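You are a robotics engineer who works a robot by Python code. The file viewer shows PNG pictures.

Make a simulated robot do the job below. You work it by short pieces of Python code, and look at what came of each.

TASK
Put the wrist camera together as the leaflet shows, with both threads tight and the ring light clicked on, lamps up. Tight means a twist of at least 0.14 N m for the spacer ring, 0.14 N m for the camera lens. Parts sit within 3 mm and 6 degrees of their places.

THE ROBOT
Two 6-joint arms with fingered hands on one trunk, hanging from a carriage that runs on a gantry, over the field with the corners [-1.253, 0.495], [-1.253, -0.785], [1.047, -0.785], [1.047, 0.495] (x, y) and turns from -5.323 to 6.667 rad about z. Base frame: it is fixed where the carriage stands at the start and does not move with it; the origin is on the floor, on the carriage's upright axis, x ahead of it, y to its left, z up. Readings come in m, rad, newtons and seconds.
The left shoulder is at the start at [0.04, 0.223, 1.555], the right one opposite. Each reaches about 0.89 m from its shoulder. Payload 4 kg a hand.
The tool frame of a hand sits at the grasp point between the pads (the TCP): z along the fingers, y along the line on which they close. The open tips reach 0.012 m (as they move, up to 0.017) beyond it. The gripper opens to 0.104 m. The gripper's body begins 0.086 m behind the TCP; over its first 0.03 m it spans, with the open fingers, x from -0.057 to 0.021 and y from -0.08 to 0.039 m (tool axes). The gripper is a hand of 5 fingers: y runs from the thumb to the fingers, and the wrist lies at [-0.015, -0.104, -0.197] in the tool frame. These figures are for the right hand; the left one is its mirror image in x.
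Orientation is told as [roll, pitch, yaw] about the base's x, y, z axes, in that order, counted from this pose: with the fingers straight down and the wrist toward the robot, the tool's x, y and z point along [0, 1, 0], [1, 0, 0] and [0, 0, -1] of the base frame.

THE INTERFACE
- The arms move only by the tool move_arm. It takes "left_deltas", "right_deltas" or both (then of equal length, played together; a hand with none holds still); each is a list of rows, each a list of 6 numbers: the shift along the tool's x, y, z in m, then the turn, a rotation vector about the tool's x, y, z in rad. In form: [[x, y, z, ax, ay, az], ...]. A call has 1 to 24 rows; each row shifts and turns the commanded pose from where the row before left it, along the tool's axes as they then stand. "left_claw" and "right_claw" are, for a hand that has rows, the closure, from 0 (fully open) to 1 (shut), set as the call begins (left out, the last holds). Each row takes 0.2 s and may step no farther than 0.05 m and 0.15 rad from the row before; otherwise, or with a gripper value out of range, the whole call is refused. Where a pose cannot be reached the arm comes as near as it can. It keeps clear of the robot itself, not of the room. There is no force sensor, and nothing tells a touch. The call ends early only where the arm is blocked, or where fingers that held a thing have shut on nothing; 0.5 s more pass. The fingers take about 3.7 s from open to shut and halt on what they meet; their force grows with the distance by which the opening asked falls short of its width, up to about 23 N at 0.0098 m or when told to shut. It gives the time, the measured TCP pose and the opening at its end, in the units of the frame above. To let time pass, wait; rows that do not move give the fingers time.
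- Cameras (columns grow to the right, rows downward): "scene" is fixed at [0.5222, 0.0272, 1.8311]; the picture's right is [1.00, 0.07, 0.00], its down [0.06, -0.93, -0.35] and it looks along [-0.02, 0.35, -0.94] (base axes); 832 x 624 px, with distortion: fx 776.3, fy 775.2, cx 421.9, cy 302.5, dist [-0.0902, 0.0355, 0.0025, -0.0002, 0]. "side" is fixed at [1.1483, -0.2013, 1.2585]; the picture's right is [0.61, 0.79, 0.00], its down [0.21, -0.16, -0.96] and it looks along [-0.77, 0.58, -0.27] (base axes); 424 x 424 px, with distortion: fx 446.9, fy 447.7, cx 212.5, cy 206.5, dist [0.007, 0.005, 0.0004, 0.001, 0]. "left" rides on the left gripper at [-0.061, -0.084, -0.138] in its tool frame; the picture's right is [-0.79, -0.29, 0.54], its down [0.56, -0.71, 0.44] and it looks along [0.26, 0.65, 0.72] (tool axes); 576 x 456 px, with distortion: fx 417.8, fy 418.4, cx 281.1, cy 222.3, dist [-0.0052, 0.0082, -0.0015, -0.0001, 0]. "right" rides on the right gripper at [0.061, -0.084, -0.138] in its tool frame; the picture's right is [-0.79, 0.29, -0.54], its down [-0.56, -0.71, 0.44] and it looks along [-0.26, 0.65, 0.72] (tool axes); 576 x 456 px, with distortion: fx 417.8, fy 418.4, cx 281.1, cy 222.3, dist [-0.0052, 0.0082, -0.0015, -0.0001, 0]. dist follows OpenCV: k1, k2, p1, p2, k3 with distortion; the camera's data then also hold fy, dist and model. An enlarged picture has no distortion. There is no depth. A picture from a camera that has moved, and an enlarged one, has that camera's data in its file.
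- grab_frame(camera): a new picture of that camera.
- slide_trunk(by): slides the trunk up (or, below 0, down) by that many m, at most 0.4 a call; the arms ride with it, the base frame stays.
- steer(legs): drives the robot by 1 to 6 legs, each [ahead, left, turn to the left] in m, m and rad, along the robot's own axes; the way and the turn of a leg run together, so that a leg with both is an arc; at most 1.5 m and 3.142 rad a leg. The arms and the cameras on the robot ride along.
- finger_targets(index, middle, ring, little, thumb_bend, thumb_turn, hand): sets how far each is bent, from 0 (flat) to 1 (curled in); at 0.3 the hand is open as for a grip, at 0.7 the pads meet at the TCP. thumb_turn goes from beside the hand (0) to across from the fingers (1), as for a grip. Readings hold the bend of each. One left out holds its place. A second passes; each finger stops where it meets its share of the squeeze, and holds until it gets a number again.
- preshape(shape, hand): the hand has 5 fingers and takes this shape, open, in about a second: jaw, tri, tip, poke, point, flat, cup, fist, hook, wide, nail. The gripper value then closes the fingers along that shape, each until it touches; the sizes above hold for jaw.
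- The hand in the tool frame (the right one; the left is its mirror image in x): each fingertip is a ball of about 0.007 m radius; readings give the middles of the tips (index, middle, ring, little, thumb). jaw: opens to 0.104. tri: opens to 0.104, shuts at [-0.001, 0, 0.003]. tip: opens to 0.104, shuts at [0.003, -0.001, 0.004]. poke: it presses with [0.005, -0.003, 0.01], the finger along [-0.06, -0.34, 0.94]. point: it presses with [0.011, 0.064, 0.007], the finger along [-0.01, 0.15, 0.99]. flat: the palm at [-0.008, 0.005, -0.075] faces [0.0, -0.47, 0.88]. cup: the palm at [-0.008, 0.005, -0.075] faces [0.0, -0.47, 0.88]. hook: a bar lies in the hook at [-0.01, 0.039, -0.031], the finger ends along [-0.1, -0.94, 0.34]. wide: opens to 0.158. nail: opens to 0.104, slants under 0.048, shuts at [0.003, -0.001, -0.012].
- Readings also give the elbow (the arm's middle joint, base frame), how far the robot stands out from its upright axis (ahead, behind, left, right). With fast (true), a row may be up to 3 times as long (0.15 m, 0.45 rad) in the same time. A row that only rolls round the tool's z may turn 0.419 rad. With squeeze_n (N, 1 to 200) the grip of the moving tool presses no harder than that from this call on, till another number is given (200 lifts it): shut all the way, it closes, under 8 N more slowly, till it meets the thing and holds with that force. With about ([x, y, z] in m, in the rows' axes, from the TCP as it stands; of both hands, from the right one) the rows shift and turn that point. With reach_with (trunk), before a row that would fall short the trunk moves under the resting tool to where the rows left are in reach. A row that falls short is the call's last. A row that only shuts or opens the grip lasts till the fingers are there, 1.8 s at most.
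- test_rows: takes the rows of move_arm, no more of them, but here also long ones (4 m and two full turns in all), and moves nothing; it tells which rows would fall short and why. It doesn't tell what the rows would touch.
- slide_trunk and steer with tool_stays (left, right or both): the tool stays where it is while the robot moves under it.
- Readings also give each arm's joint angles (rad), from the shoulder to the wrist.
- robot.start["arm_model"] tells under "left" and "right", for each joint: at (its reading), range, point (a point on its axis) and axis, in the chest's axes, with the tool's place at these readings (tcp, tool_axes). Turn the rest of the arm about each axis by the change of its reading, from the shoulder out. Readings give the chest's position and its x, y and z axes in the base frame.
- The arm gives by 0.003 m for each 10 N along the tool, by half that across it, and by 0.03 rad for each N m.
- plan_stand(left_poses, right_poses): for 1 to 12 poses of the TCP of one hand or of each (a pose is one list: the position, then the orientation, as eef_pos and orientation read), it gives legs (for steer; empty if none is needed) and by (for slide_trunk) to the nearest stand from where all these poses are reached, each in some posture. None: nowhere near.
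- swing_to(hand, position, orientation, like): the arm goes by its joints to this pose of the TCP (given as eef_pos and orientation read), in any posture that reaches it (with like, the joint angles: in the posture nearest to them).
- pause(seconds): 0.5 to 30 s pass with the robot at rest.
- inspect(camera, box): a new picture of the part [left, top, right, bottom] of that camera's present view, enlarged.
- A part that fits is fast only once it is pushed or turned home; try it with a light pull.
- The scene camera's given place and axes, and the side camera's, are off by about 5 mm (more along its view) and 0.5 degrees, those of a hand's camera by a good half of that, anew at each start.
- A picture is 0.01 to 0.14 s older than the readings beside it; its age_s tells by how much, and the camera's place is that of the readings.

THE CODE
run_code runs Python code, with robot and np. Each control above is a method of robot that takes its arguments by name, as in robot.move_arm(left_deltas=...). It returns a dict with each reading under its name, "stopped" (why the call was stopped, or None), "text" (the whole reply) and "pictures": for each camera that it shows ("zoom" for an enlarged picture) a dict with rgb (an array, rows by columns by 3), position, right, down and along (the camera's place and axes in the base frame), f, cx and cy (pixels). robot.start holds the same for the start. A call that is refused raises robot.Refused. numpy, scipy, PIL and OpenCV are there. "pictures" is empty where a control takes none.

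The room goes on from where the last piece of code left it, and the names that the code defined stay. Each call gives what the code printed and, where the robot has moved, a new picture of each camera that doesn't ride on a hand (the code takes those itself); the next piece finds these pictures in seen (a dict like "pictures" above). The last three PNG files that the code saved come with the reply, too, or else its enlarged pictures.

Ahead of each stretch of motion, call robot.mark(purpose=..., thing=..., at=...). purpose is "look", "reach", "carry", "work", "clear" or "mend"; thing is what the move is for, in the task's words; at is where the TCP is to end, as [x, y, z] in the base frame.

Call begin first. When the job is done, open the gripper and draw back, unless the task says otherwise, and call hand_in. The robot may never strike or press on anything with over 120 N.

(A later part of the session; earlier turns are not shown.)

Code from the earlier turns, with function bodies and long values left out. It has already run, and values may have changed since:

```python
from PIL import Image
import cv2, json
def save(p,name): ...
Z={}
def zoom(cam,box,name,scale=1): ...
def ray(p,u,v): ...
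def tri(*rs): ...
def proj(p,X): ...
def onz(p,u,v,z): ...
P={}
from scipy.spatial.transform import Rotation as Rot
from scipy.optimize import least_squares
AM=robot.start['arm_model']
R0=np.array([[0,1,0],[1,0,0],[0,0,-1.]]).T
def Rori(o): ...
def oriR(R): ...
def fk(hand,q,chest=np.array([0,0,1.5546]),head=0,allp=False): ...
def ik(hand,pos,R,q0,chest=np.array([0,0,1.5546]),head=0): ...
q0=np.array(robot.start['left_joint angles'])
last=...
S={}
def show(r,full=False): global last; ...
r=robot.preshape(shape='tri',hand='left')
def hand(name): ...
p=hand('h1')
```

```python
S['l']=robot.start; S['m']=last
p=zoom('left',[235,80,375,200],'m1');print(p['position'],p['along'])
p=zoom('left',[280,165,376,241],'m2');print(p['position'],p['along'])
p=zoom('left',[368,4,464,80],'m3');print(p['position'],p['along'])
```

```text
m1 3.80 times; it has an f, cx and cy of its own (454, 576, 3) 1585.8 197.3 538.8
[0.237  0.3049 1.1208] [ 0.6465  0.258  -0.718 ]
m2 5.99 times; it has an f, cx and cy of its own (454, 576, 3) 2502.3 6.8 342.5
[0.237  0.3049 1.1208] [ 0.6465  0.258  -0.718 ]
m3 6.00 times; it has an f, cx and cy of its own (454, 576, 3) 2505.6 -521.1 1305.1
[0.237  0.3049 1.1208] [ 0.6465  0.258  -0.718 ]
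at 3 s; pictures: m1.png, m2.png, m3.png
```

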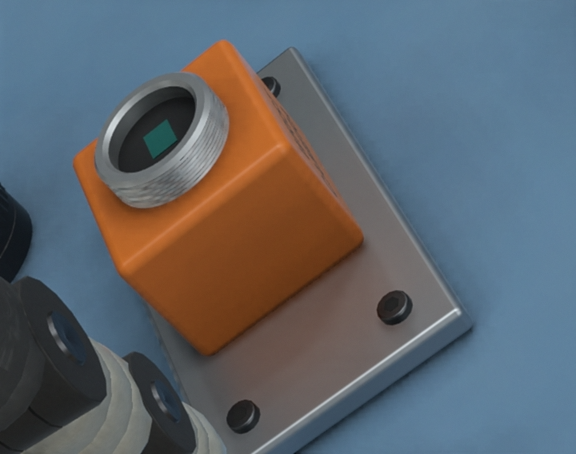

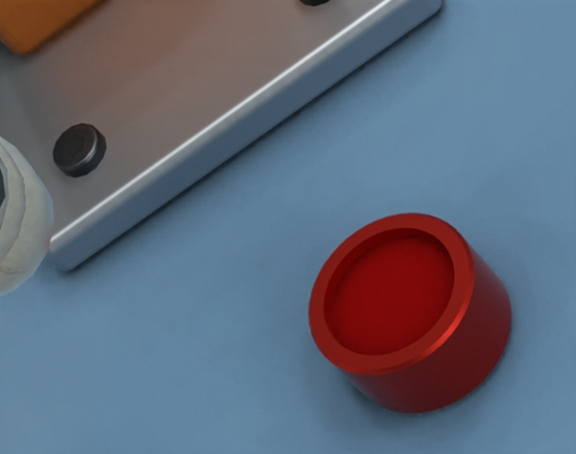

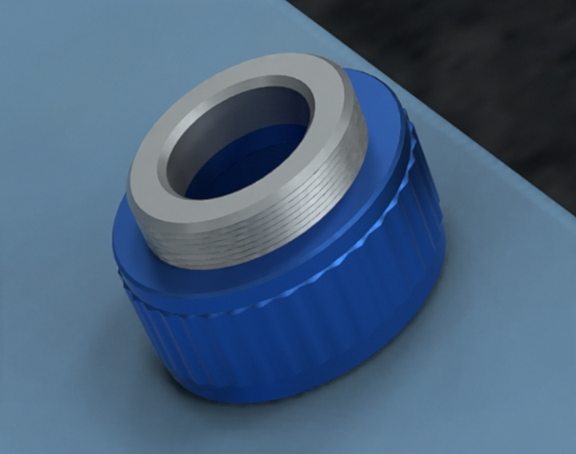

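```python
from scipy import ndimage as ndi
def blobs(name,cond,amin=20):
    im=np.asarray(Z[name]['rgb']).astype(float); m=cond(im[...,0],im[...,1],im[...,2])
    m=ndi.binary_fill_holes(m); l,n=ndi.label(m); out=[]
    for i in range(1,n+1):
        ys,xs=np.nonzero(l==i)
        if len(xs)>=amin: out.append((xs.mean(),ys.mean(),len(xs)))
    return np.array(out)
yel=lambda r,g,b:(r-b>35)&(g-b>35)&(abs(r-g)<40)
grn=lambda r,g,b:(g-r>25)&(g-b>0)&(r<70)
for n in ['t2','s2','l2']:
    b=blobs(n,yel); print(n,len(b),b[:,:2].mean(0))
for n in ['t1','l1','m1']:
    print(n,blobs(n,grn))
OBS=[('t1','filter',74.5,335),('s1','filter',59.25,140),('l1','filter',408.5,383),('m2','filter',391,292),
('t1','mount',570.5,256),('s1','mount',268.5,117),('l1','mount',192,105),('m1','mount',150.5,126),
('t3','spacer',402.5,388),('s3','spacer',173.5,250),('l3','spacer',266,164),('m3','spacer',237,139),
('t2','lens',680,352),('s2','lens',301,147),
('t1','sc1',338,409),('s1','sc1',131,208),('l1','sc1',362,229),('m1','sc1',392,305),('m2','sc1',77,147),
('t1','sc4',350,220),('l1','sc4',252,300),('m1','sc4',241,414),
('t1','sc2',776,435),('s1','sc2',313.5,308),('t1','sc3',782,245),('s1','sc3',407,271)]
for n in ['t1','l1','m1']:
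    b=blobs(n,grn)[0]; OBS.append((n,'sensor',b[0],b[1]))
# lamps
b=blobs('t2',yel); L3=np.array([onz(Z['t2'],u,v,0.865) for u,v,_ in b])
for i in range(12): OBS.append(('t2','L%d'%i,b[i,0],b[i,1])); P['L%d'%i]=L3[i]
for n in ['s2','l2']:
    b=blobs(n,yel)[:,:2]; pr=proj(Z[n],L3); pr+=b.mean(0)-pr.mean(0)
    for i in range(12):
        j=np.argmin(np.linalg.norm(b-pr[i],axis=1)); OBS.append((n,'L%d'%i,b[j,0],b[j,1]))
P['sc4']=np.array([0.495,0.381,0.86]);P['sensor']=np.array([0.543,0.359,0.90])
CAMOF={'t1':'scene','t2':'scene','t3':'scene','s1':'side','s2':'side','s3':'side'}
def camof(p):
    if np.linalg.norm(p['position']-np.array([0.5222,0.0272,1.8311]))<1e-3: return 'scene'
    if np.linalg.norm(p['position']-np.array([1.1483,-0.2013,1.2585]))<1e-3: return 'side'
    return 'left'
def corr(p,c):
    R=np.array([p['right'],p['down'],p['along']]).T
    R2=R@Rot.from_rotvec(c[3:6]).as_matrix()
    q=dict(p); q['position']=np.array(p['position'])+R@c[:3]; q['right'],q['down'],q['along']=R2.T
    return q
def posekey(p): return tuple(np.round(np.r_[p['position'],p['along']],4))
def BA(OBS,extra=None,verbose=True):
    global CAL,PN
    names=sorted({o[1] for o in OBS}); pk=sorted({posekey(Z[o[0]]) for o in OBS if camof(Z[o[0]])=='left'})
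    def unpack(x):
        C={'scene':x[0:6],'side':x[6:12],'left':x[12:18]}
        N={k:x[18+6*i:24+6*i] for i,k in enumerate(pk)}; o=18+6*len(pk)
        X={k:x[o+3*i:o+3*i+3] for i,k in enumerate(names)}
        return C,N,X
    def f(x):
        C,N,X=unpack(x); res=[]; cc={}
        for n,k,u,v in OBS:
            if n not in cc:
                p=Z[n]; c=C[camof(p)]+(N[posekey(p)] if camof(p)=='left' else 0); cc[n]=corr(p,c)
            res+=list((proj(cc[n],X[k])-[u,v])/1.0)
        for k in('scene','side'): res+=list(C[k]/[.004,.004,.007,.006,.006,.006])
        res+=list(C['left']/[.002,.002,.003,.004,.004,.004])
        for k in N: res+=list(N[k]/[.0005,.0005,.0005,.001,.001,.001])
        zs=[X[k][2] for k in('sc1','sc2','sc3','sc4')]; res+=list((zs-np.mean(zs))/.0001)
        zs=[X['L%d'%k][2] for k in range(12)]; res+=list((zs-np.mean(zs))/.0001)
        return np.array(res)
    x0=np.r_[np.zeros(18+6*len(pk)),np.concatenate([P[k] for k in names])]
    s=least_squares(f,x0,x_scale=1e-3); CAL,PN,X=unpack(s.x); P.update(X)
    sd=np.sqrt(np.diag(np.linalg.inv(s.jac.T@s.jac))); _,_,SD=unpack(sd)
    if verbose:
        print('cost',s.cost,len(s.fun)); print(CAL)
        for k in names:
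            if k[0]!='L': print(k,X[k],SD[k])
        print('ring',np.mean([X['L%d'%k] for k in range(12)],0))
        for o,e in zip(OBS,s.fun[:2*len(OBS)].reshape(-1,2)):
            if abs(e).max()>1.2: print(o,e)
BA(OBS)
```

```text
t2 12 [194.5806 246.9474]
s2 12 [135.5208 129.5695]
l2 12 [231.6447 254.0663]
t1 [[ 569.0474  263.064  1391.    ]]
l1 [[197.0813 109.912  443.    ]]
m1 [[159.7208 138.5125 720.    ]]
cost 19914.962885157234 176
{'scene': array([-0.0035,  0.0307,  0.0446,  0.0366, -0.0045,  0.0032]), 'side': array([-0.007 , -0.0067,  0.05  , -0.0044,  0.0069,  0.0105]), 'left': array([-0.0081, -0.0034,  0.0008, -0.0191,  0.018 , -0.0193])}
filter [0.4306 0.3461 0.8728] [0.0023 0.0021 0.0028]
lens [0.6114 0.4383 0.9097] [0.0026 0.0023 0.0028]
mount [0.5326 0.3584 0.912 ] [0.0024 0.0021 0.0027]
sc1 [0.4855 0.3547 0.8662] [0.0024 0.0021 0.0029]
sc2 [0.5775 0.3405 0.8665] [0.0025 0.0022 0.0029]
sc3 [0.5775 0.3831 0.8665] [0.0025 0.0022 0.0029]
sc4 [0.4866 0.3792 0.8666] [0.0024 0.0022 0.0029]
sensor [0.5323 0.3582 0.9079] [0.0024 0.0021 0.0027]
spacer [0.5421 0.227  0.8899] [0.0024 0.0021 0.0027]
ring [0.5087 0.4759 0.8708]
('t1', 'filter', 74.5, 335) [-2.362  21.8167]
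('s1', 'filter', 59.25, 140) [-13.2488   0.851 ]
('l1', 'filter', 408.5, 383) [  9.9906 -13.2883]
('m2', 'filter', 391, 292) [-20.4867   9.5016]
('t1', 'mount', 570.5, 256) [0.7148 5.8834]
('s1', 'mount', 268.5, 117) [-6.1366  3.3444]
('l1', 'mount', 192, 105) [ 9.3388 -3.73  ]
('m1', 'mount', 150.5, 126) [-16.5548   4.8684]
('t3', 'spacer', 402.5, 388) [-0.0441  5.9951]
('s3', 'spacer', 173.5, 250) [-4.7253 -2.6564]
('l3', 'spacer', 266, 164) [ 5.8654 -3.4749]
('m3', 'spacer', 237, 139) [-9.2316  4.426 ]
('s2', 'lens', 301, 147) [-1.8214  0.7701]
('t1', 'sc1', 338, 409) [  0.3368 -63.6986]
('s1', 'sc1', 131, 208) [30.3426 -6.4283]
('l1', 'sc1', 362, 229) [-37.9154  30.1382]
('m1', 'sc1', 392, 305) [-77.6024  65.007 ]
('m2', 'sc1', 77, 147) [114.5732 -70.8455]
('t1', 'sc4', 350, 220) [ 1.5063 16.6598]
('l1', 'sc4', 252, 300) [ 7.428  -4.2745]
('m1', 'sc4', 241, 414) [-18.8777  12.3421]
('s1', 'sc2', 313.5, 308) [0.8512 1.4683]
('t1', 'sensor', np.float64(569.0474478792236), np.float64(263.06398274622575)) [-0.2659  7.1941]
('l1', 'sensor', np.float64(197.08126410835214), np.float64(109.91196388261851)) [10.6075 -2.1676]
('m1', 'sensor', np.float64(159.72083333333333), np.float64(138.5125)) [-14.5911   4.1317]
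('s2', 'L9', np.float64(74.42424242424242), np.float64(133.3939393939394)) [-0.3936  1.2952]
('l2', 'L0', np.float64(146.5367847411444), np.float64(313.1226158038147)) [-1.2633 -0.2841]
('l2', 'L2', np.float64(142.8), np.float64(263.86760563380284)) [-1.2962 -0.3728]
at 3 s; pictures: none, as the robot has not moved
```

```python
OBS=[o if o[:2]!=('m2','sc1') else ('m2','sc4',77,147) for o in OBS]
BA(OBS)
```

```text
cost 6.607104533585397 176
{'scene': array([ 0.0006,  0.0004,  0.0036, -0.0019,  0.0045,  0.0051]), 'side': array([-0.0009,  0.001 ,  0.002 , -0.0045,  0.0004, -0.0007]), 'left': array([-0.0004, -0.0002, -0.0008,  0.0003, -0.0026, -0.0037])}
filter [0.4405 0.347  0.8604] [0.0023 0.0021 0.0029]
lens [0.6301 0.4367 0.9035] [0.0027 0.0023 0.0028]
mount [0.5472 0.3564 0.9043] [0.0024 0.0021 0.0027]
sc1 [0.4993 0.3345 0.8578] [0.0024 0.0021 0.0029]
sc2 [0.5952 0.3344 0.8578] [0.0026 0.0022 0.0029]
sc3 [0.5952 0.3785 0.8578] [0.0026 0.0023 0.0029]
sc4 [0.4992 0.3784 0.8578] [0.0024 0.0022 0.0029]
sensor [0.5472 0.3565 0.9002] [0.0024 0.0021 0.0028]
spacer [0.5572 0.2193 0.8776] [0.0024 0.0021 0.0028]
ring [0.5234 0.474  0.8629]
('l1', 'mount', 192, 105) [-0.1171 -1.3133]
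at 3 s; pictures: none, as the robot has not moved
```

```python
def C(n):
    p=Z[n] if isinstance(n,str) else n; c=CAL[camof(p)].copy()
    if camof(p)=='left' and posekey(p) in PN: c=c+PN[posekey(p)]
    return corr(p,c)
from scipy.optimize import brentq
def circ(c,r,z=None,n=90,R=np.eye(3)):
    a=np.linspace(0,2*np.pi,n,endpoint=False); c=np.array([c[0],c[1],c[2] if z is None else z])
    return c+np.c_[r*np.cos(a),r*np.sin(a),0*a]@R.T
def zfront(n,c,r,v): 
    p=C(n); return brentq(lambda z:proj(p,circ(c,r,z,360))[:,1].max()-v,0.7,1.1)
def radw(n,c,z,w):
    p=C(n); return brentq(lambda r:np.ptp(proj(p,circ(c,r,z,360))[:,0])-w,0.001,0.1)
P['ring']=np.mean([P['L%d'%k] for k in range(12)],0)
r=radw('t1',P['filter'],.86,109);print('filter r',r,radw('s1',P['filter'],.86,62.5),'bottom',zfront('s1',P['filter'],r,366/2),zfront('m2',P['filter'],r,412))
r=radw('t1',P['mount'],.902,156);print('mount r',r,'bottom',zfront('s1',P['mount'],r,319/2),'bore',radw('t1',P['mount'],.904,116),'chamfer',radw('t1',P['mount'],.904,126))
r=radw('t3',P['spacer'],.875,158);print('spacer thread r',r,'bottom',zfront('s3',P['spacer'],r,602/2))
r=radw('t3',P['spacer'],.868,205);print('spacer r',r,radw('t3',P['spacer'],.865,211),'bottom',zfront('s3',P['spacer'],r,753/2),zfront('m3',P['spacer'],r,404))
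r=radw('s2',P['lens'],.9,215/2);print('lens nose r',r,'bottom',zfront('s2',P['lens'],r,415/2))
r=radw('s2',P['lens'],.852,268/2);print('lens r',r,radw('s2',P['lens'],.885,278/2),'bottom',zfront('s2',P['lens'],r,666/2))
r=radw('t2',P['ring'],.86,253);print('ring r',r,'in',radw('t2',P['ring'],.862,152),'bottom',zfront('s2',P['ring'],r,399/2),'top',zfront('s2',P['ring'],r-.001,328/2))
```

```text
filter r 0.011965032331780465 0.011973572136986068 bottom 0.8480883471095053 0.8485105881799347
mount r 0.01649055672615372 bottom 0.8956759317306388 bore 0.012238966058058614 chamfer 0.013294005451009195
spacer thread r 0.01636041287419216 bottom 0.8696318181921278
spacer r 0.021371990640878236 0.02206151972452629 bottom 0.8476089161835965 0.8475142680305439
lens nose r 0.017011895857073765 bottom 0.8901988839712331
lens r 0.021539569025556878 0.022102582969434955 bottom 0.8483586959175111
ring r 0.029041735912651735 in 0.01741750743737547 bottom 0.8484242594619573 top 0.8617365135432317
at 3 s; pictures: none, as the robot has not moved
```

```python
CMD={'p':np.array(last['left_eef_pos']),'R':Rori([0,0,0])}
def rows_for(poses):
    p,R=CMD['p'].copy(),CMD['R'].copy(); rows=[]
    for p2,R2 in poses:
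        rows.append([float(v) for v in np.r_[R.T@(p2-p),Rot.from_matrix(R.T@R2).as_rotvec()]]); p,R=p2,R2
    return rows
def play(poses,full=False,**kw):
    rows=rows_for(poses)
    r=robot.move_arm(left_deltas=rows,**kw)
    CMD['p'],CMD['R']=np.array(poses[-1][0]),poses[-1][1]
    show(r,full); print('  cmd',CMD['p'],oriR(CMD['R']),'err mm',(np.array(r['left_eef_pos'])-CMD['p'])*1000)
    extra=[l for l in r['text'].split('\n') if not l.startswith(('left_','right_','time_s','trunk','robot x','stands','chest'))]
    if extra: print(extra)
    return r
def ease(n):
    t=np.arange(1,n+1)/n; return 0.35*t+0.65*(0.5-0.5*np.cos(np.pi*t))
def path(ctrl,ori=None,n=6,p0=None,R0_=None):
    # Bezier through control points (last = goal), orientation blended on the way
    p0=CMD['p'] if p0 is None else p0; Ra=CMD['R'] if R0_ is None else R0_
    pts=[np.array(p0)]+[np.array(c,float) for c in ctrl]
    Rb=Ra if ori is None else (ori if np.ndim(ori)==2 else Rori(ori)); rv=Rot.from_matrix(Ra.T@Rb).as_rotvec(); out=[]
    for s in ease(n):
        q=pts
        while len(q)>1: q=[a*(1-s)+b*s for a,b in zip(q[:-1],q[1:])]
        out.append((q[0],Ra@Rot.from_rotvec(rv*s).as_matrix()))
    return out
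ps=path([[0.42,0.35,0.97],[0.4405,0.347,0.892]],[0,0,0.8],10)
print(np.array(rows_for(ps))); print(robot.test_rows(left_deltas=rows_for(ps))['text'])
r=play(ps,True,left_claw=0.55); S['n']=r
print(r['pictures'].keys())
hand('h2');
zoom('side',[180,225,251,296],'n0',2);
```

```text
[[-0.0015  0.01    0.0015  0.      0.     -0.0407]
 [-0.0028  0.0149  0.003   0.      0.     -0.0649]
 [-0.0046  0.0178  0.0053  0.      0.     -0.0855]
 [-0.0064  0.0182  0.0081  0.      0.     -0.1005]
 [-0.0076  0.0163  0.0111  0.      0.     -0.1083]
 [-0.0078  0.0128  0.0135  0.      0.     -0.1083]
 [-0.0069  0.009   0.0146  0.      0.     -0.1005]
 [-0.0052  0.0055  0.0141  0.      0.     -0.0855]
 [-0.0034  0.003   0.0117  0.      0.     -0.0649]
 [-0.0018  0.0014  0.0078  0.      0.     -0.0407]]
every row is in reach
left fingertips at the last pose, as now bent (base frame): [[0.49, 0.382, 0.889], [0.475, 0.397, 0.888], [0.418, 0.361, 0.943], [0.404, 0.37, 0.948], [0.4, 0.305, 0.89]]
t 5.4 stop None pos [0.4408, 0.3474, 0.8928] ori [0.001, 0.002, 0.795] w 0.0456
 bend [0.52, 0.52, 0.95, 0.96, 0.52, 1.0] 
 tips [[-0.0079, 0.0298, 0.0032], [0.0105, 0.0305, 0.0043], [0.0265, -0.0075, -0.0552], [0.0416, -0.0096, -0.0619], [-0.0002, -0.0314, 0.0032]] 
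 q [-0.063, 0.014, 0.0, 1.639, -0.476, -1.143, 0.904] chest [-0.0003, -0.0002, 1.4351]
  cmd [0.4405 0.347  0.892 ] [0.  0.  0.8] err mm [0.3 0.4 0.8]
["left joints allow a turn about the tool's z of: [2.967, -1.745]"]
dict_keys([])
n0 5.98 times; it has an f, cx and cy of its own (424, 424, 3) 2671.3 194.1 -110.3
at 6 s; pictures: scene, side, h2.png, n0.png
```

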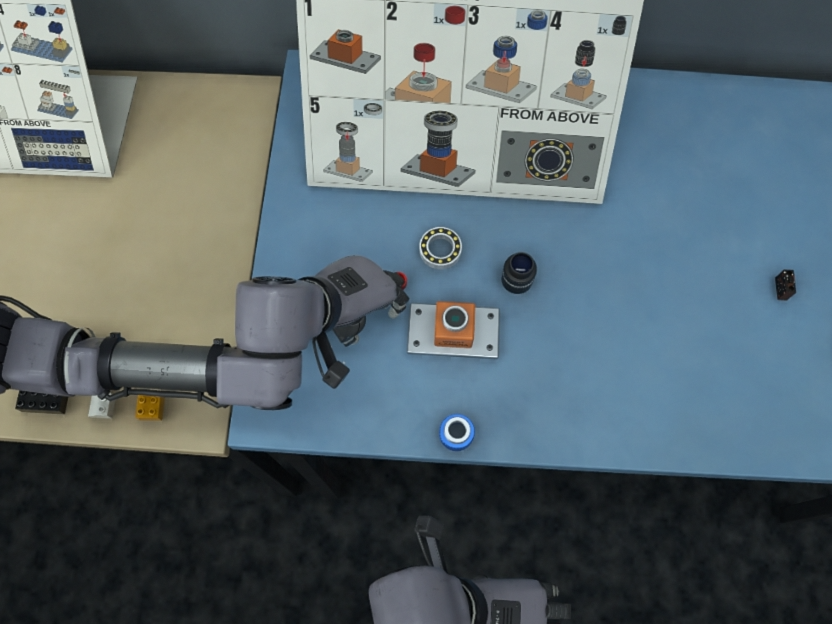

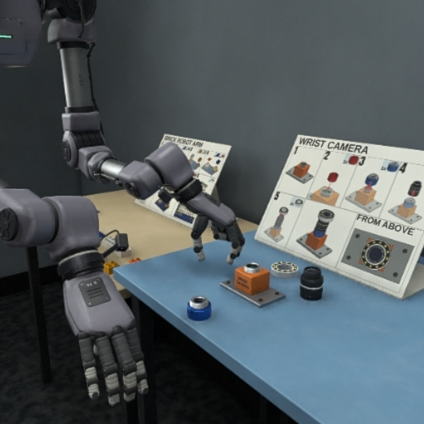

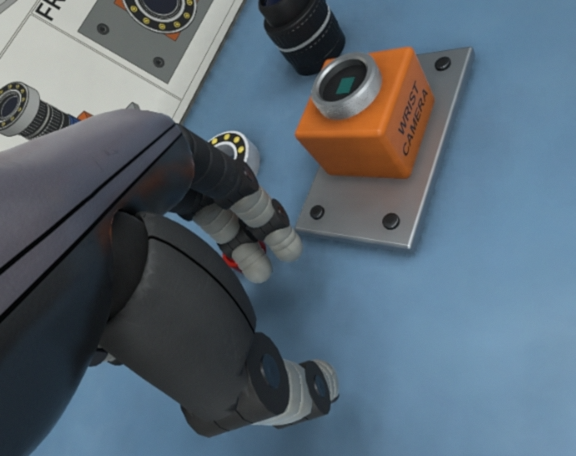

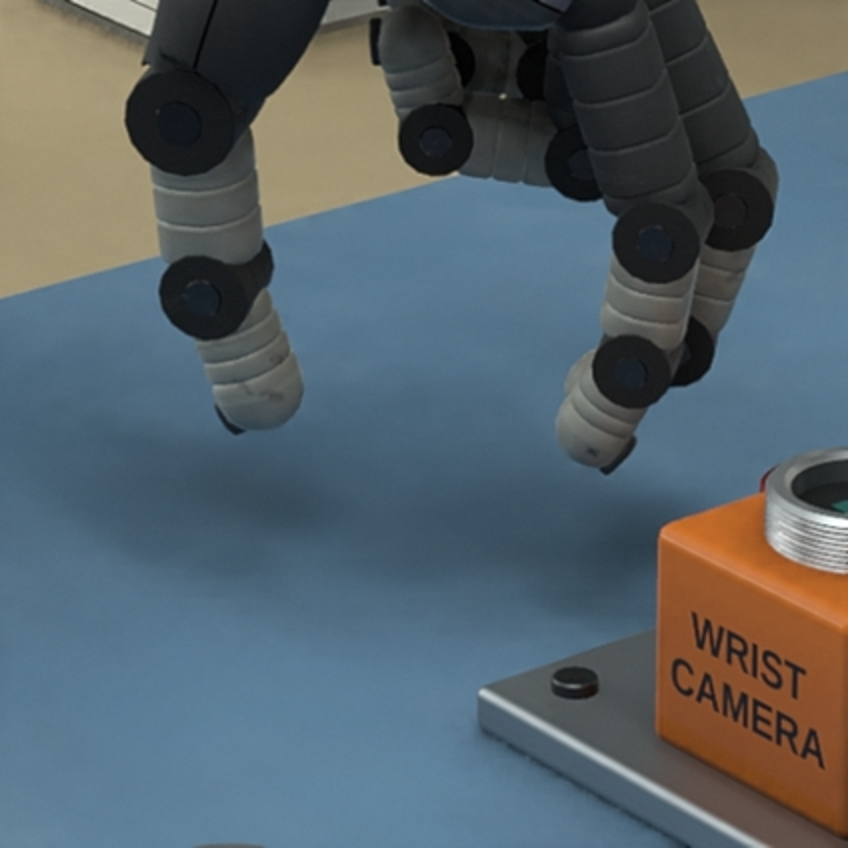

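```python
zoom('scene',[345,220,484,324],'n1')
zoom('left',[190,225,286,301],'n2')
zoom('left',[280,35,480,255],'n3')
```

```text
n1 5.97 times; it has an f, cx and cy of its own (627, 832, 3) 4636.1 460.1 496.6
n2 5.98 times; it has an f, cx and cy of its own (454, 576, 3) 2496.8 545.7 -16.0
n3 2.07 times; it has an f, cx and cy of its own (454, 576, 3) 864.5 83.0 386.3
at 6 s; pictures: n1.png, n2.png, n3.png
```

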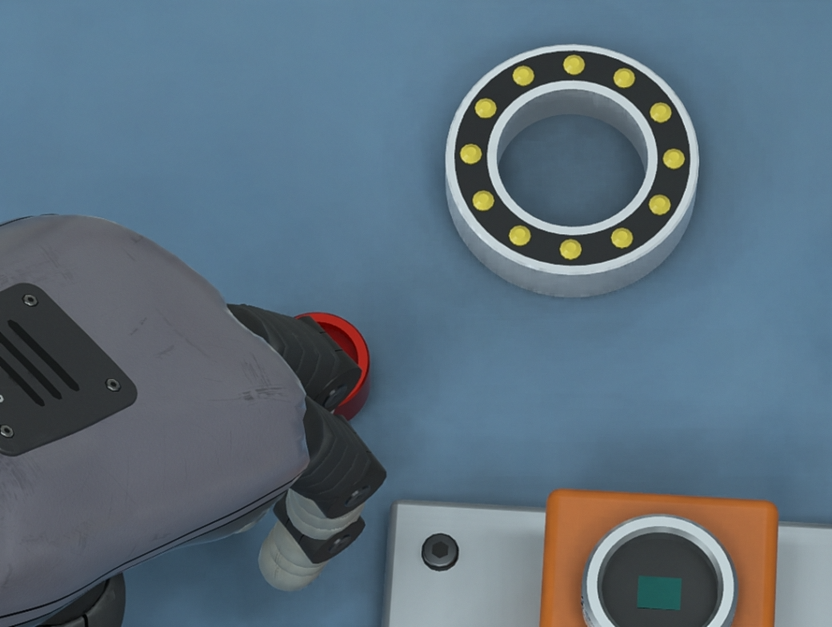

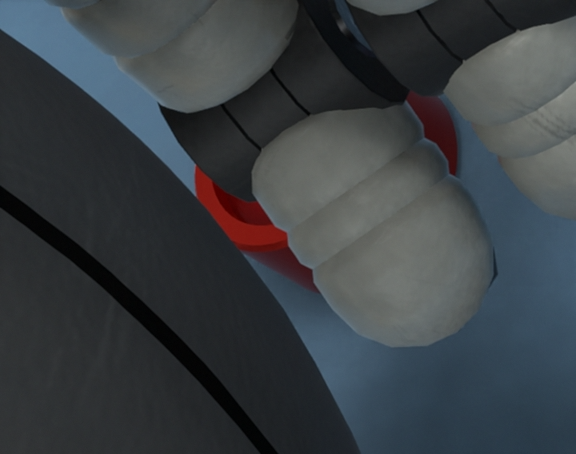

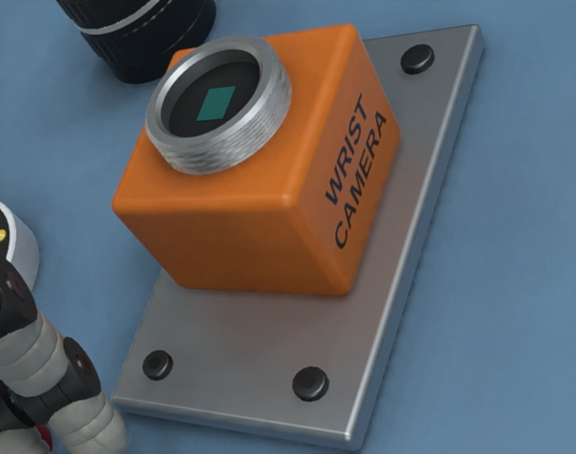

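```python
b=blobs('n3',grn)[0]
OBS+=[('n3','sensor',b[0],b[1]),('n3','sc1',310,381.5),('n3','sc4',156,363),('n3','sc2',418,56.5),('n3','mount',210.5,92.5)]
BA(OBS)
def tips(r): return np.array(r['left_eef_pos'])+np.array(r['left_fingertips'])@Rori(r['left_orientation']).T
def overlay(n,items,out,scale=1,pts=None):
    p=C(n); im=np.ascontiguousarray(np.asarray(Z[n]['rgb']).astype(np.uint8))
    if scale!=1: im=cv2.resize(im,None,fx=scale,fy=scale,interpolation=cv2.INTER_CUBIC)
    for X in items:
        for u,v in (proj(p,X)+0.5)*scale-0.5:
            if abs(u)<5000 and abs(v)<5000: cv2.circle(im,(int(round(u)),int(round(v))),1,(0,255,0),-1)
    Image.fromarray(im).save(out)
def ball(n,c,r=0.007):
    p=C(n); d=c-p['position']; d/=np.linalg.norm(d); a=np.cross(d,p['down']);a/=np.linalg.norm(a);b=np.cross(d,a)
    return circ(c,r,n=40,R=np.c_[a,b,d])
T=tips(S['n'])
f2=onz(C('n1'),316,362,P['filter'][2]); print(f2)
fl=[circ(f2,.012),circ(f2,.012,f2[2]-.012)]
overlay('n0',[ball('n0',T[i]) for i in(0,1,4)]+fl,'a.png',2)
overlay('n1',[ball('n1',T[i]) for i in(0,1,4)]+fl,'b.png')
overlay('n2',[ball('n2',T[i]) for i in(0,1,4)]+fl,'c.png')
```

```text
cost 8.846590426535354 192
{'scene': array([ 0.0004,  0.0003,  0.0035, -0.0018,  0.004 ,  0.005 ]), 'side': array([-0.0012,  0.0009,  0.0026, -0.0044,  0.0002, -0.0005]), 'left': array([-0.0003,  0.0001, -0.0014, -0.0003, -0.0024, -0.0042])}
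filter [0.4398 0.347  0.8604] [0.001  0.0011 0.0024]
lens [0.6293 0.4367 0.9035] [0.0013 0.0012 0.0024]
mount [0.5465 0.3564 0.9042] [0.0011 0.0011 0.0023]
sc1 [0.4986 0.3345 0.8578] [0.001  0.0011 0.0024]
sc2 [0.5945 0.3344 0.8578] [0.0012 0.0011 0.0024]
sc3 [0.5944 0.3786 0.8578] [0.0012 0.0012 0.0024]
sc4 [0.4984 0.3785 0.8578] [0.001  0.0011 0.0024]
sensor [0.5464 0.3566 0.9003] [0.0011 0.0011 0.0023]
spacer [0.5565 0.2194 0.8776] [0.0012 0.0013 0.0023]
ring [0.5226 0.4741 0.8628]
('m1', 'mount', 150.5, 126) [0.2167 1.2016]
[0.4677 0.4207 0.8604]
at 6 s; pictures: a.png, b.png, c.png
```

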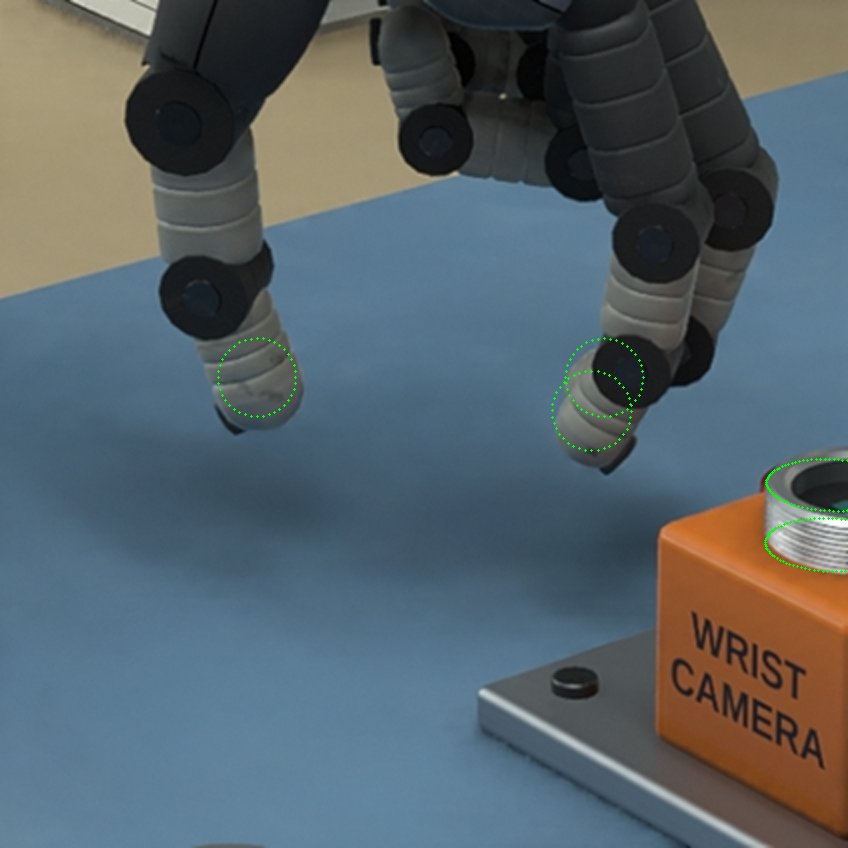

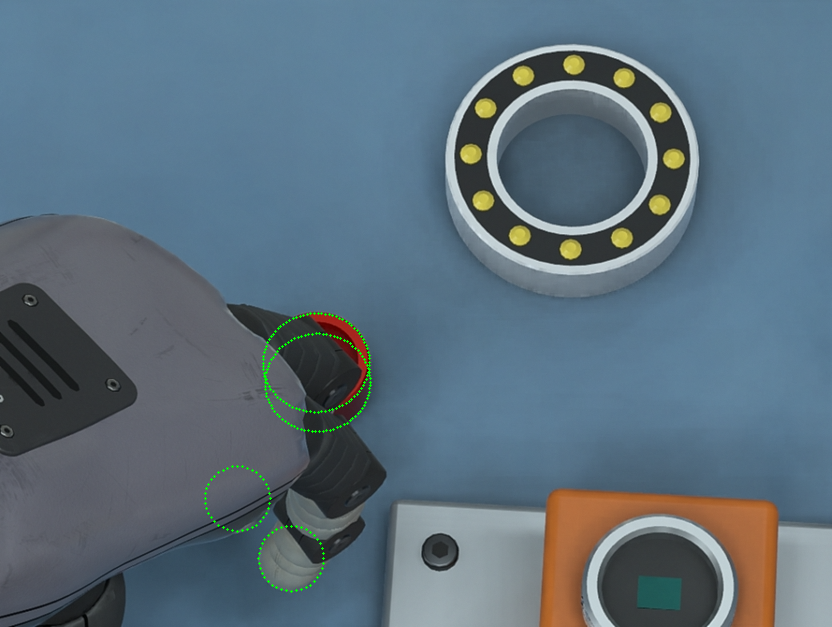

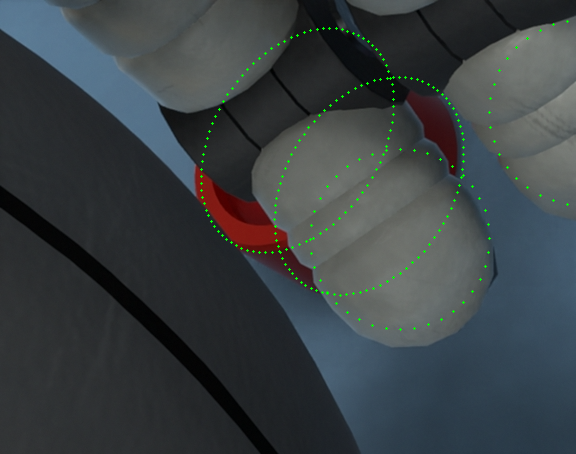

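```python
FIX=[('n0',T[4],130.5,194),('n0',T[0],297.5,214),('n2',T[1],404,256),('n1',T[0],291,558)]
def BA(OBS,verbose=True):
    global CAL,PN
    names=sorted({o[1] for o in OBS}); pk=sorted({posekey(Z[o[0]]) for o in OBS+FIX if camof(Z[o[0]])=='left'})
    def unpack(x):
        C={'scene':x[0:6],'side':x[6:12],'left':x[12:18]}
        N={k:x[18+6*i:24+6*i] for i,k in enumerate(pk)}; o=18+6*len(pk)
        X={k:x[o+3*i:o+3*i+3] for i,k in enumerate(names)}
        return C,N,X
    def f(x):
        C,N,X=unpack(x); res=[]; cc={}
        for n in {o[0] for o in OBS+FIX}:
            p=Z[n]; c=C[camof(p)]+(N[posekey(p)] if camof(p)=='left' else 0); cc[n]=corr(p,c)
        for n,k,u,v in OBS: res+=list((proj(cc[n],X[k])-[u,v])/1.0)
        for n,Xf,u,v in FIX:
            d=(Xf-cc[n]['position'])@cc[n]['along']; res+=list((proj(cc[n],Xf)-[u,v])*d/cc[n]['f']/0.0006)
        for k in('scene','side'): res+=list(C[k]/[.004,.004,.007,.006,.006,.006])
        res+=list(C['left']/[.002,.002,.003,.004,.004,.004])
        for k in N: res+=list(N[k]/[.0005,.0005,.0005,.001,.001,.001])
        zs=[X[k][2] for k in('sc1','sc2','sc3','sc4')]; res+=list((zs-np.mean(zs))/.0001)
        zs=[X['L%d'%k][2] for k in range(12)]; res+=list((zs-np.mean(zs))/.0001)
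        return np.array(res)
    x0=np.r_[np.zeros(18+6*len(pk)),np.concatenate([P[k] for k in names])]
    s=least_squares(f,x0,x_scale=1e-3); CAL,PN,X=unpack(s.x); P.update(X)
    sd=np.sqrt(np.diag(np.linalg.inv(s.jac.T@s.jac))); _,_,SD=unpack(sd)
    P['ring']=np.mean([X['L%d'%k] for k in range(12)],0)
    if verbose:
        print('cost',s.cost,len(s.fun)); print(CAL)
        for k in names:
            if k[0]!='L': print(k,X[k],SD[k])
        print('ring',P['ring'])
        for o,e in zip(OBS,s.fun[:2*len(OBS)].reshape(-1,2)):
            if abs(e).max()>1.5: print(o,e)
BA(OBS)
f2=onz(C('n1'),316,362,P['filter'][2]); print(f2)
G=np.array([0.0015,0.0007,0])
tgt=f2-Rori([0,0,0.8])@G
robot.mark(purpose='reach',thing='red filter',at=[float(tgt[0]),float(tgt[1]),0.862])
r=play(path([[tgt[0],tgt[1],0.897],[tgt[0],tgt[1],0.881]],n=6),True,left_claw=0.62); S['o']=r
hand('h3'); zoom('left',[230,250,350,345],'o1'); zoom('left',[340,130,576,400],'o2');
```

```text
cost 11.305722020041594 200
{'scene': array([ 0.0005,  0.0005,  0.0018, -0.0016,  0.0038,  0.0047]), 'side': array([-0.0016, -0.0008,  0.0023, -0.0036, -0.0001, -0.0009]), 'left': array([-0.0008, -0.0011, -0.0031,  0.0012, -0.003 , -0.0044])}
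filter [0.4399 0.346  0.8633] [0.0004 0.0004 0.0005]
lens [0.6292 0.4356 0.9064] [0.0008 0.0007 0.0008]
mount [0.5465 0.3554 0.9071] [0.0005 0.0005 0.0006]
sc1 [0.4987 0.3335 0.8608] [0.0004 0.0005 0.0006]
sc2 [0.5945 0.3334 0.8608] [0.0007 0.0006 0.0006]
sc3 [0.5944 0.3775 0.8608] [0.0007 0.0006 0.0006]
sc4 [0.4986 0.3774 0.8608] [0.0004 0.0004 0.0006]
sensor [0.5464 0.3555 0.9032] [0.0005 0.0005 0.0006]
spacer [0.5566 0.2185 0.8806] [0.0007 0.0007 0.0006]
ring [0.5227 0.4728 0.8659]
[0.4679 0.4196 0.8633]
t 7.1 stop None pos [0.4702, 0.4161, 0.8798] ori [0.002, 0.001, 0.803] w 0.0386
 bend [0.54, 0.55, 0.95, 0.96, 0.56, 1.0] 
 tips [[-0.008, 0.0271, 0.0039], [0.0097, 0.0276, 0.0044], [0.026, -0.0071, -0.057], [0.0417, -0.0098, -0.062], [-0.0006, -0.0283, 0.003]] 
 q [0.028, 0.188, 0.0, 1.477, -0.314, -1.077, 0.929] chest [-0.0003, -0.0003, 1.4351]
  cmd [0.4685 0.418  0.881 ] [0.  0.  0.8] err mm [ 1.7432 -1.9326 -1.2   ]
["left joints allow a turn about the tool's z of: [2.618, -2.094]"]
o1 4.78 times; it has an f, cx and cy of its own (454, 576, 3) 1997.4 245.3 -132.4
o2 1.68 times; it has an f, cx and cy of its own (454, 576, 3) 702.6 71.2 154.9
at 7 s; pictures: scene, side, h3.png, o1.png, o2.png
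```

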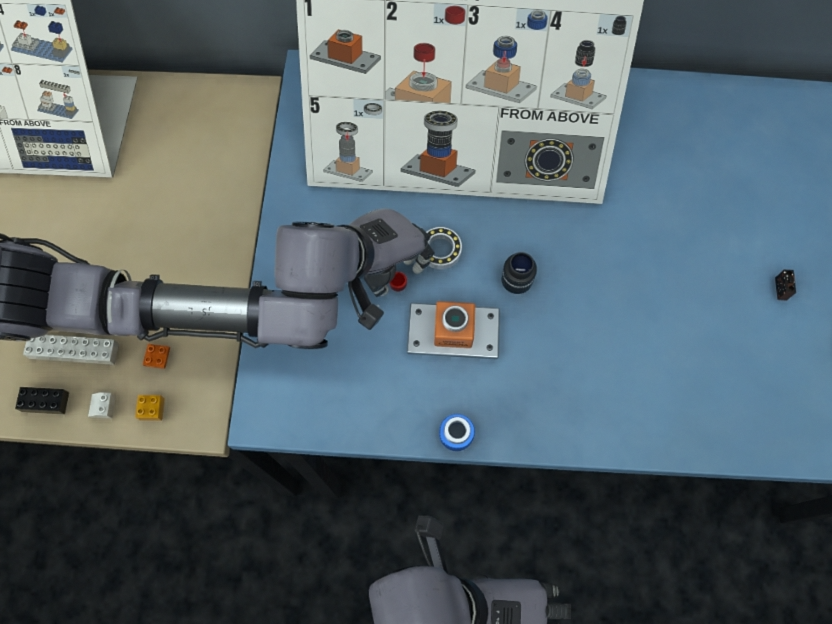

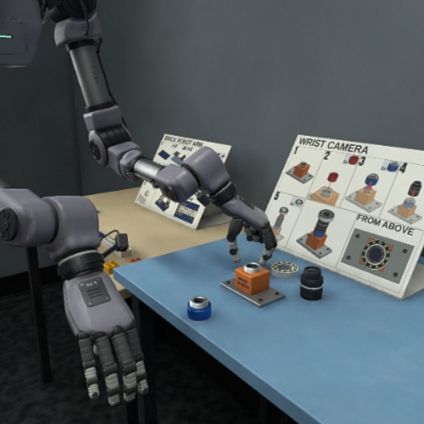

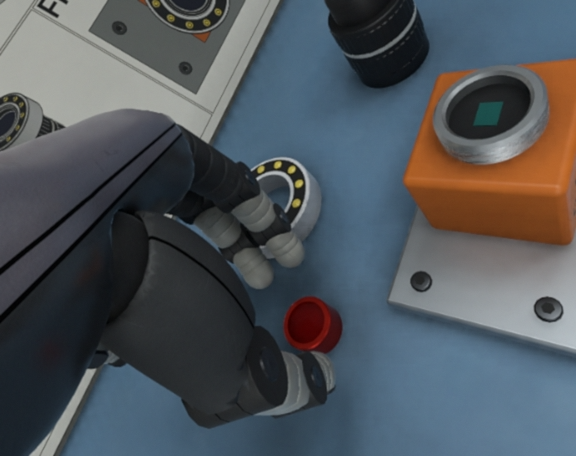

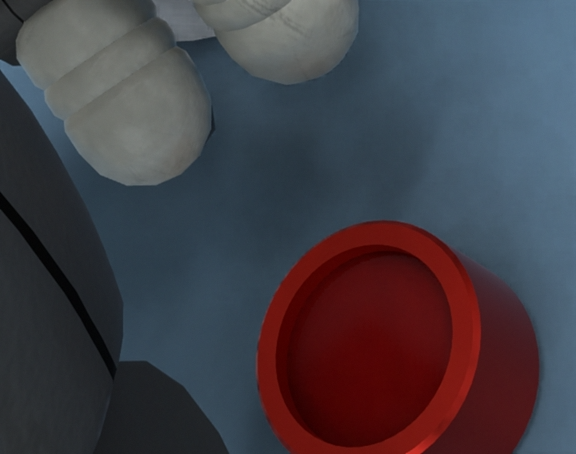

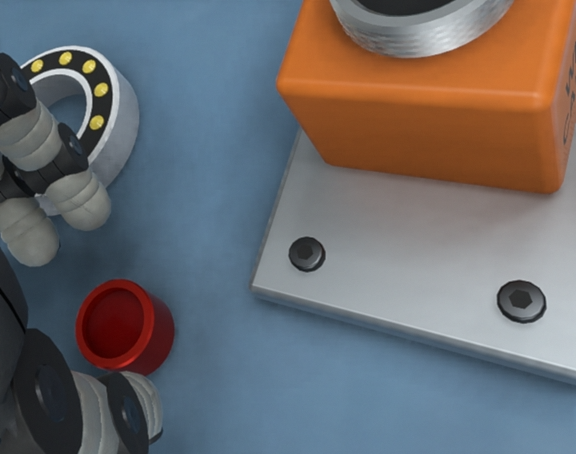

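```python
zoom('left',[420,55,560,170],'o3'); zoom('scene',[345,220,484,324],'o4'); zoom('side',[215,225,286,296],'o5',2)
b=blobs('o3',grn); print(b)
def tcp_from_cam(p,r):
    R=Rori(r['left_orientation']); return R.T@(p['position']-np.array(r['left_eef_pos'])), R.T@np.array([p['right'],p['down'],p['along']]).T
for a,b_ in [('l1','l'),('m1','m'),('n2','n'),('o1','o')]:
    t,R=tcp_from_cam(Z[a],S[b_]); print(t,R.T.ravel()); 
    pf,Rf=fk('left',S[b_]['left_joint angles'],np.array(S[b_]['chest position'])); print('   fk-read',(pf-S[b_]['left_eef_pos'])*1000,oriR(Rf)-S[b_]['left_orientation'])
```

```text
o3 3.96 times; it has an f, cx and cy of its own (454, 576, 3) 1652.5 -538.7 659.7
o4 5.97 times; it has an f, cx and cy of its own (627, 832, 3) 4636.1 460.1 496.6
o5 5.98 times; it has an f, cx and cy of its own (424, 424, 3) 2671.3 -15.0 -110.3
[[ 280.5685  231.5787 8566.    ]]
[-0.0598 -0.0846 -0.1372] [-0.7889 -0.2895  0.542   0.5582 -0.7065  0.4351  0.257   0.6457  0.7189]
   fk-read [ 0.1875 -0.0694  0.9536] [-0.0005 -0.0012  0.0003]
[-0.0599 -0.0828 -0.1383] [-0.789  -0.288   0.5427  0.5573 -0.7074  0.4348  0.2586  0.6455  0.7186]
   fk-read [1.1814 0.414  1.9195] [0.0008 0.0007 0.0009]
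[-0.0604 -0.0839 -0.1371] [-0.7881 -0.2889  0.5436  0.5586 -0.7066  0.4343  0.2587  0.646   0.7183]
   fk-read [-0.2183 -0.7948  0.2508] [-0.0014  0.0013  0.0006]
[-0.0576 -0.0821 -0.138 ] [-0.7893 -0.289   0.5416  0.5573 -0.7074  0.4347  0.2576  0.645   0.7196]
   fk-read [-0.7827  1.1935  1.2931] [-0.0013  0.0021 -0.0006]
at 7 s; pictures: o3.png, o4.png, o5.png
```

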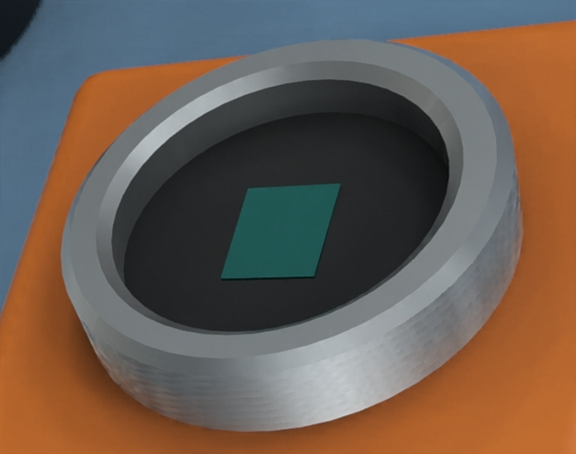

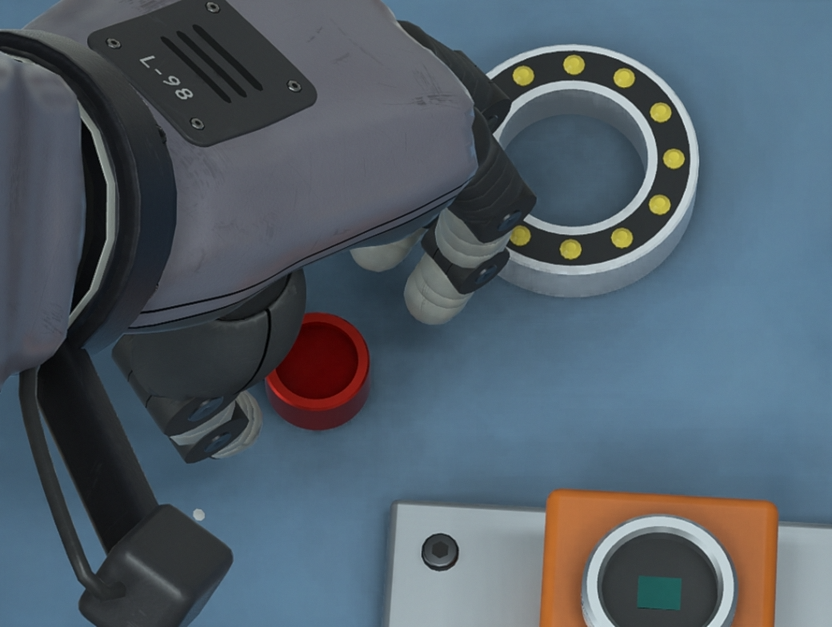

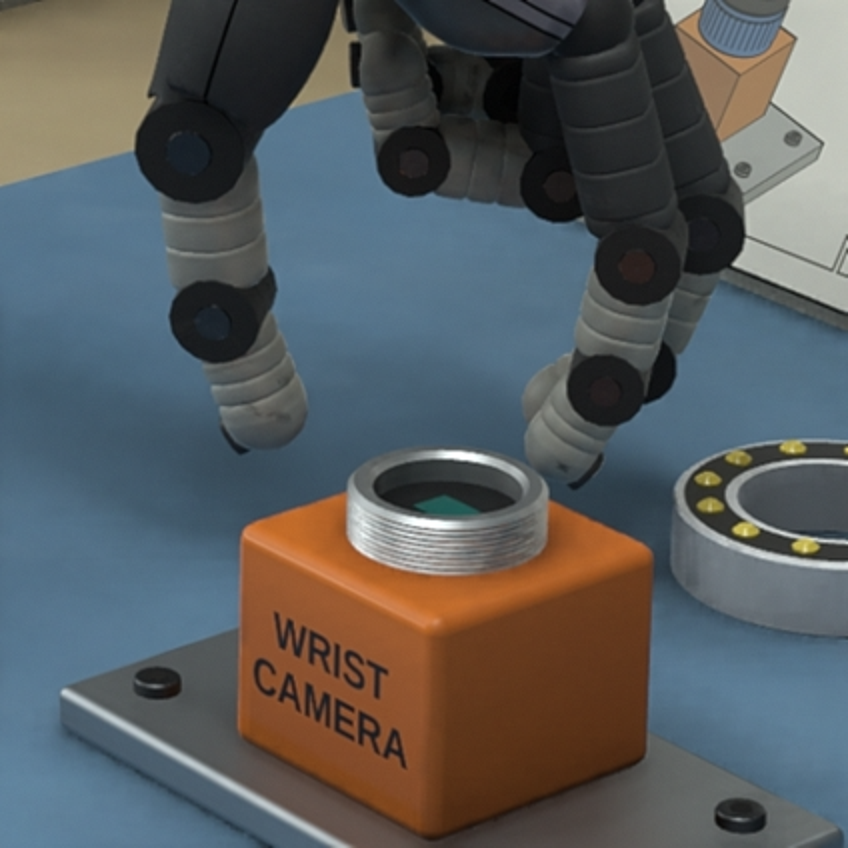

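```python
MT=np.array([-0.061,-0.084,-0.138]); MR=Rot.from_matrix(np.mean([tcp_from_cam(Z[a],S[b_])[1] for a,b_ in [('l1','l'),('m1','m'),('n2','n'),('o1','o')]],0)).as_matrix()
OBS+=[('o3','sensor',280.57,231.2),('o3','mount',280,197),('o2','sc4',306,252),('o2','sc1',520,298.5),('o1','f2',364,345),('o4','f2',315.5,361)]
P['f2']=f2
# picture name -> stop key is its letters
key=lambda n:n.rstrip('0123456789')
TIP=[('n0',4,130.5,194),('n0',0,297.5,214),('n2',1,404,256),('n1',0,291,558),('o1',1,139,114),('o1',0,287,11),('o4',0,436,293),('o4',1,381,240),('o5',4,132.5,203),('o5',0,281.5,222)]
def ptcp(k):
    r=S[k]; return np.array(r['left_eef_pos']),Rori(r['left_orientation'])
def handcam(p,t,R,m):
    Rm=MR@Rot.from_rotvec(m[3:]).as_matrix(); q=dict(p); q['position']=t+R@(MT+m[:3]); q['right'],q['down'],q['along']=(R@Rm).T; return q
def BA(verbose=True):
    global CAL,POSE
    names=sorted({o[1] for o in OBS}); pk=sorted({key(o[0]) for o in OBS if camof(Z[o[0]])=='left'}|{key(o[0]) for o in TIP})
    cam0={k:next((Z[o[0]] for o in OBS+TIP if key(o[0])==k and camof(Z[o[0]])=='left'),None) for k in pk}
    base={k:ptcp(k) for k in pk}
    def unpack(x):
        C={'scene':x[0:6],'side':x[6:12],'left':x[12:18]}
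        N={k:x[18+6*i:24+6*i] for i,k in enumerate(pk)}; o=18+6*len(pk)
        X={k:x[o+3*i:o+3*i+3] for i,k in enumerate(names)}
        return C,N,X
    def poses(N): return {k:(base[k][0]+N[k][:3],Rot.from_rotvec(N[k][3:]).as_matrix()@base[k][1]) for k in N}
    def f(x):
        C,N,X=unpack(x); res=[]; cc={}; PO=poses(N)
        for n in {o[0] for o in OBS+TIP}:
            p=Z[n]; cc[n]=handcam(p,*PO[key(n)],C['left']) if camof(p)=='left' else corr(p,C[camof(p)])
        for n,k,u,v in OBS:
            d=(X[k]-cc[n]['position'])@cc[n]['along']; res+=list((proj(cc[n],X[k])-[u,v])/max(0.8,0.00015*cc[n]['f']/d))
        for n,i,u,v in TIP:
            t,R=PO[key(n)]; Xf=t+R@np.array(S[key(n)]['left_fingertips'][i])
            d=(Xf-cc[n]['position'])@cc[n]['along']; res+=list((proj(cc[n],Xf)-[u,v])*d/cc[n]['f']/0.0006)
        for k in('scene','side'): res+=list(C[k]/[.004,.004,.007,.006,.006,.006])
        res+=list(C['left']/[.0025,.0025,.0025,.004,.004,.004])
        for k in N:
            res+=list(N[k]/[.0008,.0008,.0008,.001,.001,.001])
            if cam0[k] is not None:
                t,R=PO[k]; p=cam0[k]; res+=list((t+R@MT-p['position'])/.0008)
                res+=list(Rot.from_matrix(np.array([p['right'],p['down'],p['along']]).T@(R@MR).T).as_rotvec()/.001)
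        zs=[X[k][2] for k in('sc1','sc2','sc3','sc4')]; res+=list((zs-np.mean(zs))/.0001)
        zs=[X['L%d'%k][2] for k in range(12)]; res+=list((zs-np.mean(zs))/.0001)
        res+=[(X['f2'][2]-X['filter'][2])/.0001]
        return np.array(res)
    x0=np.r_[np.zeros(18+6*len(pk)),np.concatenate([P[k] for k in names])]
    s=least_squares(f,x0,x_scale=1e-3); CAL,N,X=unpack(s.x); P.update(X); POSE=poses(N)
    sd=np.sqrt(np.diag(np.linalg.inv(s.jac.T@s.jac))); _,_,SD=unpack(sd)
    P['ring']=np.mean([X['L%d'%k] for k in range(12)],0)
    if verbose:
        print('cost',s.cost,len(s.fun)); print(CAL)
        for k in names:
            if k[0]!='L': print(k,X[k],SD[k])
        print('ring',P['ring'])
        for k in POSE: print(k,POSE[k][0],oriR(POSE[k][1]),'d read',N[k]*1000)
        for o,e in zip(OBS+TIP,s.fun[:2*len(OBS+TIP)].reshape(-1,2)):
            if abs(e).max()>2: print(o,e)
def pose(k): return POSE[k] if k in POSE else ptcp(k)
def C(n):
    p=Z[n]
    return handcam(p,*pose(key(n)),CAL['left']) if camof(p)=='left' else corr(p,CAL[camof(p)])
BA(); print(CMD['p'])
t,R=POSE['o']; print('filter top in tool',R.T@(P['f2']-t))
```

```text
cost 32.61335439824824 255
{'scene': array([ 0.0008,  0.0014,  0.001 , -0.0013,  0.0036,  0.0053]), 'side': array([-0.0025, -0.0009,  0.0011, -0.0045,  0.0005, -0.0006]), 'left': array([-0.0006, -0.0012, -0.0028,  0.0005, -0.0022, -0.0045])}
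f2 [0.4677 0.4197 0.8624] [0.0004 0.0005 0.0005]
filter [0.4398 0.3456 0.8624] [0.0004 0.0005 0.0005]
lens [0.6294 0.4353 0.9055] [0.0007 0.0007 0.0007]
mount [0.5466 0.3549 0.9062] [0.0005 0.0005 0.0005]
sc1 [0.4987 0.3332 0.8599] [0.0005 0.0005 0.0005]
sc2 [0.5946 0.333  0.8599] [0.0006 0.0006 0.0006]
sc3 [0.5945 0.3771 0.8599] [0.0006 0.0006 0.0006]
sc4 [0.4986 0.3771 0.8599] [0.0004 0.0005 0.0006]
sensor [0.5464 0.3552 0.9023] [0.0005 0.0005 0.0006]
spacer [0.5566 0.2179 0.8797] [0.0007 0.0007 0.0006]
ring [0.5227 0.4727 0.8649]
l [0.3212 0.3658 1.1023] [-0.0003 -0.0013 -0.0014] d read [-0.0857  0.4805 -0.2095 -0.2532 -0.2926 -0.3935]
m [0.321  0.3654 0.9829] [ 0.0001 -0.0011 -0.0007] d read [ 1.0272  0.7222  0.3201  0.1356 -0.1455  0.3066]
n [0.4404 0.3474 0.8919] [0.0016 0.0019 0.7948] d read [-0.4406  0.0414 -0.9232  0.4889  0.3548 -0.1577]
o [0.4693 0.4181 0.8799] [0.0012 0.0016 0.8032] d read [-0.941   2.0212  0.1028 -0.9647 -0.1423  0.2492]
[0.4685 0.418  0.881 ]
filter top in tool [0.0022 0.0001 0.0175]
at 7 s; pictures: none, as the robot has not moved
```

```python
r=play(path([[0.4681,0.4184,0.863]],n=4))
def hold(n): return [(CMD['p'].copy(),CMD['R'].copy())]*n
r=play(hold(1),True,left_claw=1.0,squeeze_n=8); S['p']=r
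hand('p0'); zoom('left',[205,245,345,365],'p1'); zoom('scene',[345,220,484,324],'p2');
```

```text
t 8.3 stop None pos [0.4682, 0.4182, 0.8632] ori [0.001, 0.001, 0.803] w 0.0386
  cmd [0.4681 0.4184 0.863 ] [0.  0.  0.8] err mm [ 0.1 -0.2  0.2]
["left joints allow a turn about the tool's z of: [2.443, -1.92]"]
t 10.0 stop None pos [0.4681, 0.4185, 0.8634] ori [0.002, 0.001, 0.803] w 0.0142
 bend [0.63, 0.64, 0.98, 0.99, 0.64, 1.0] 
 tips [[-0.0071, 0.0141, 0.0052], [0.0105, 0.0153, 0.004], [0.0257, -0.007, -0.0602], [0.0425, -0.0107, -0.0662], [-0.0005, -0.0165, 0.0035]] 
 q [0.033, 0.182, 0.0, 1.414, -0.333, -1.023, 0.951] chest [-0.0002, -0.0003, 1.4351]
  cmd [0.4681 0.4184 0.863 ] [0.  0.  0.8] err mm [0.  0.1 0.4]
["left joints allow a turn about the tool's z of: [2.443, -1.92]"]
p1 3.78 times; it has an f, cx and cy of its own (454, 576, 3) 1580.2 310.9 -85.9
p2 5.97 times; it has an f, cx and cy of its own (627, 832, 3) 4636.1 460.1 496.6
at 10 s; pictures: scene, side, p0.png, p1.png, p2.png
```

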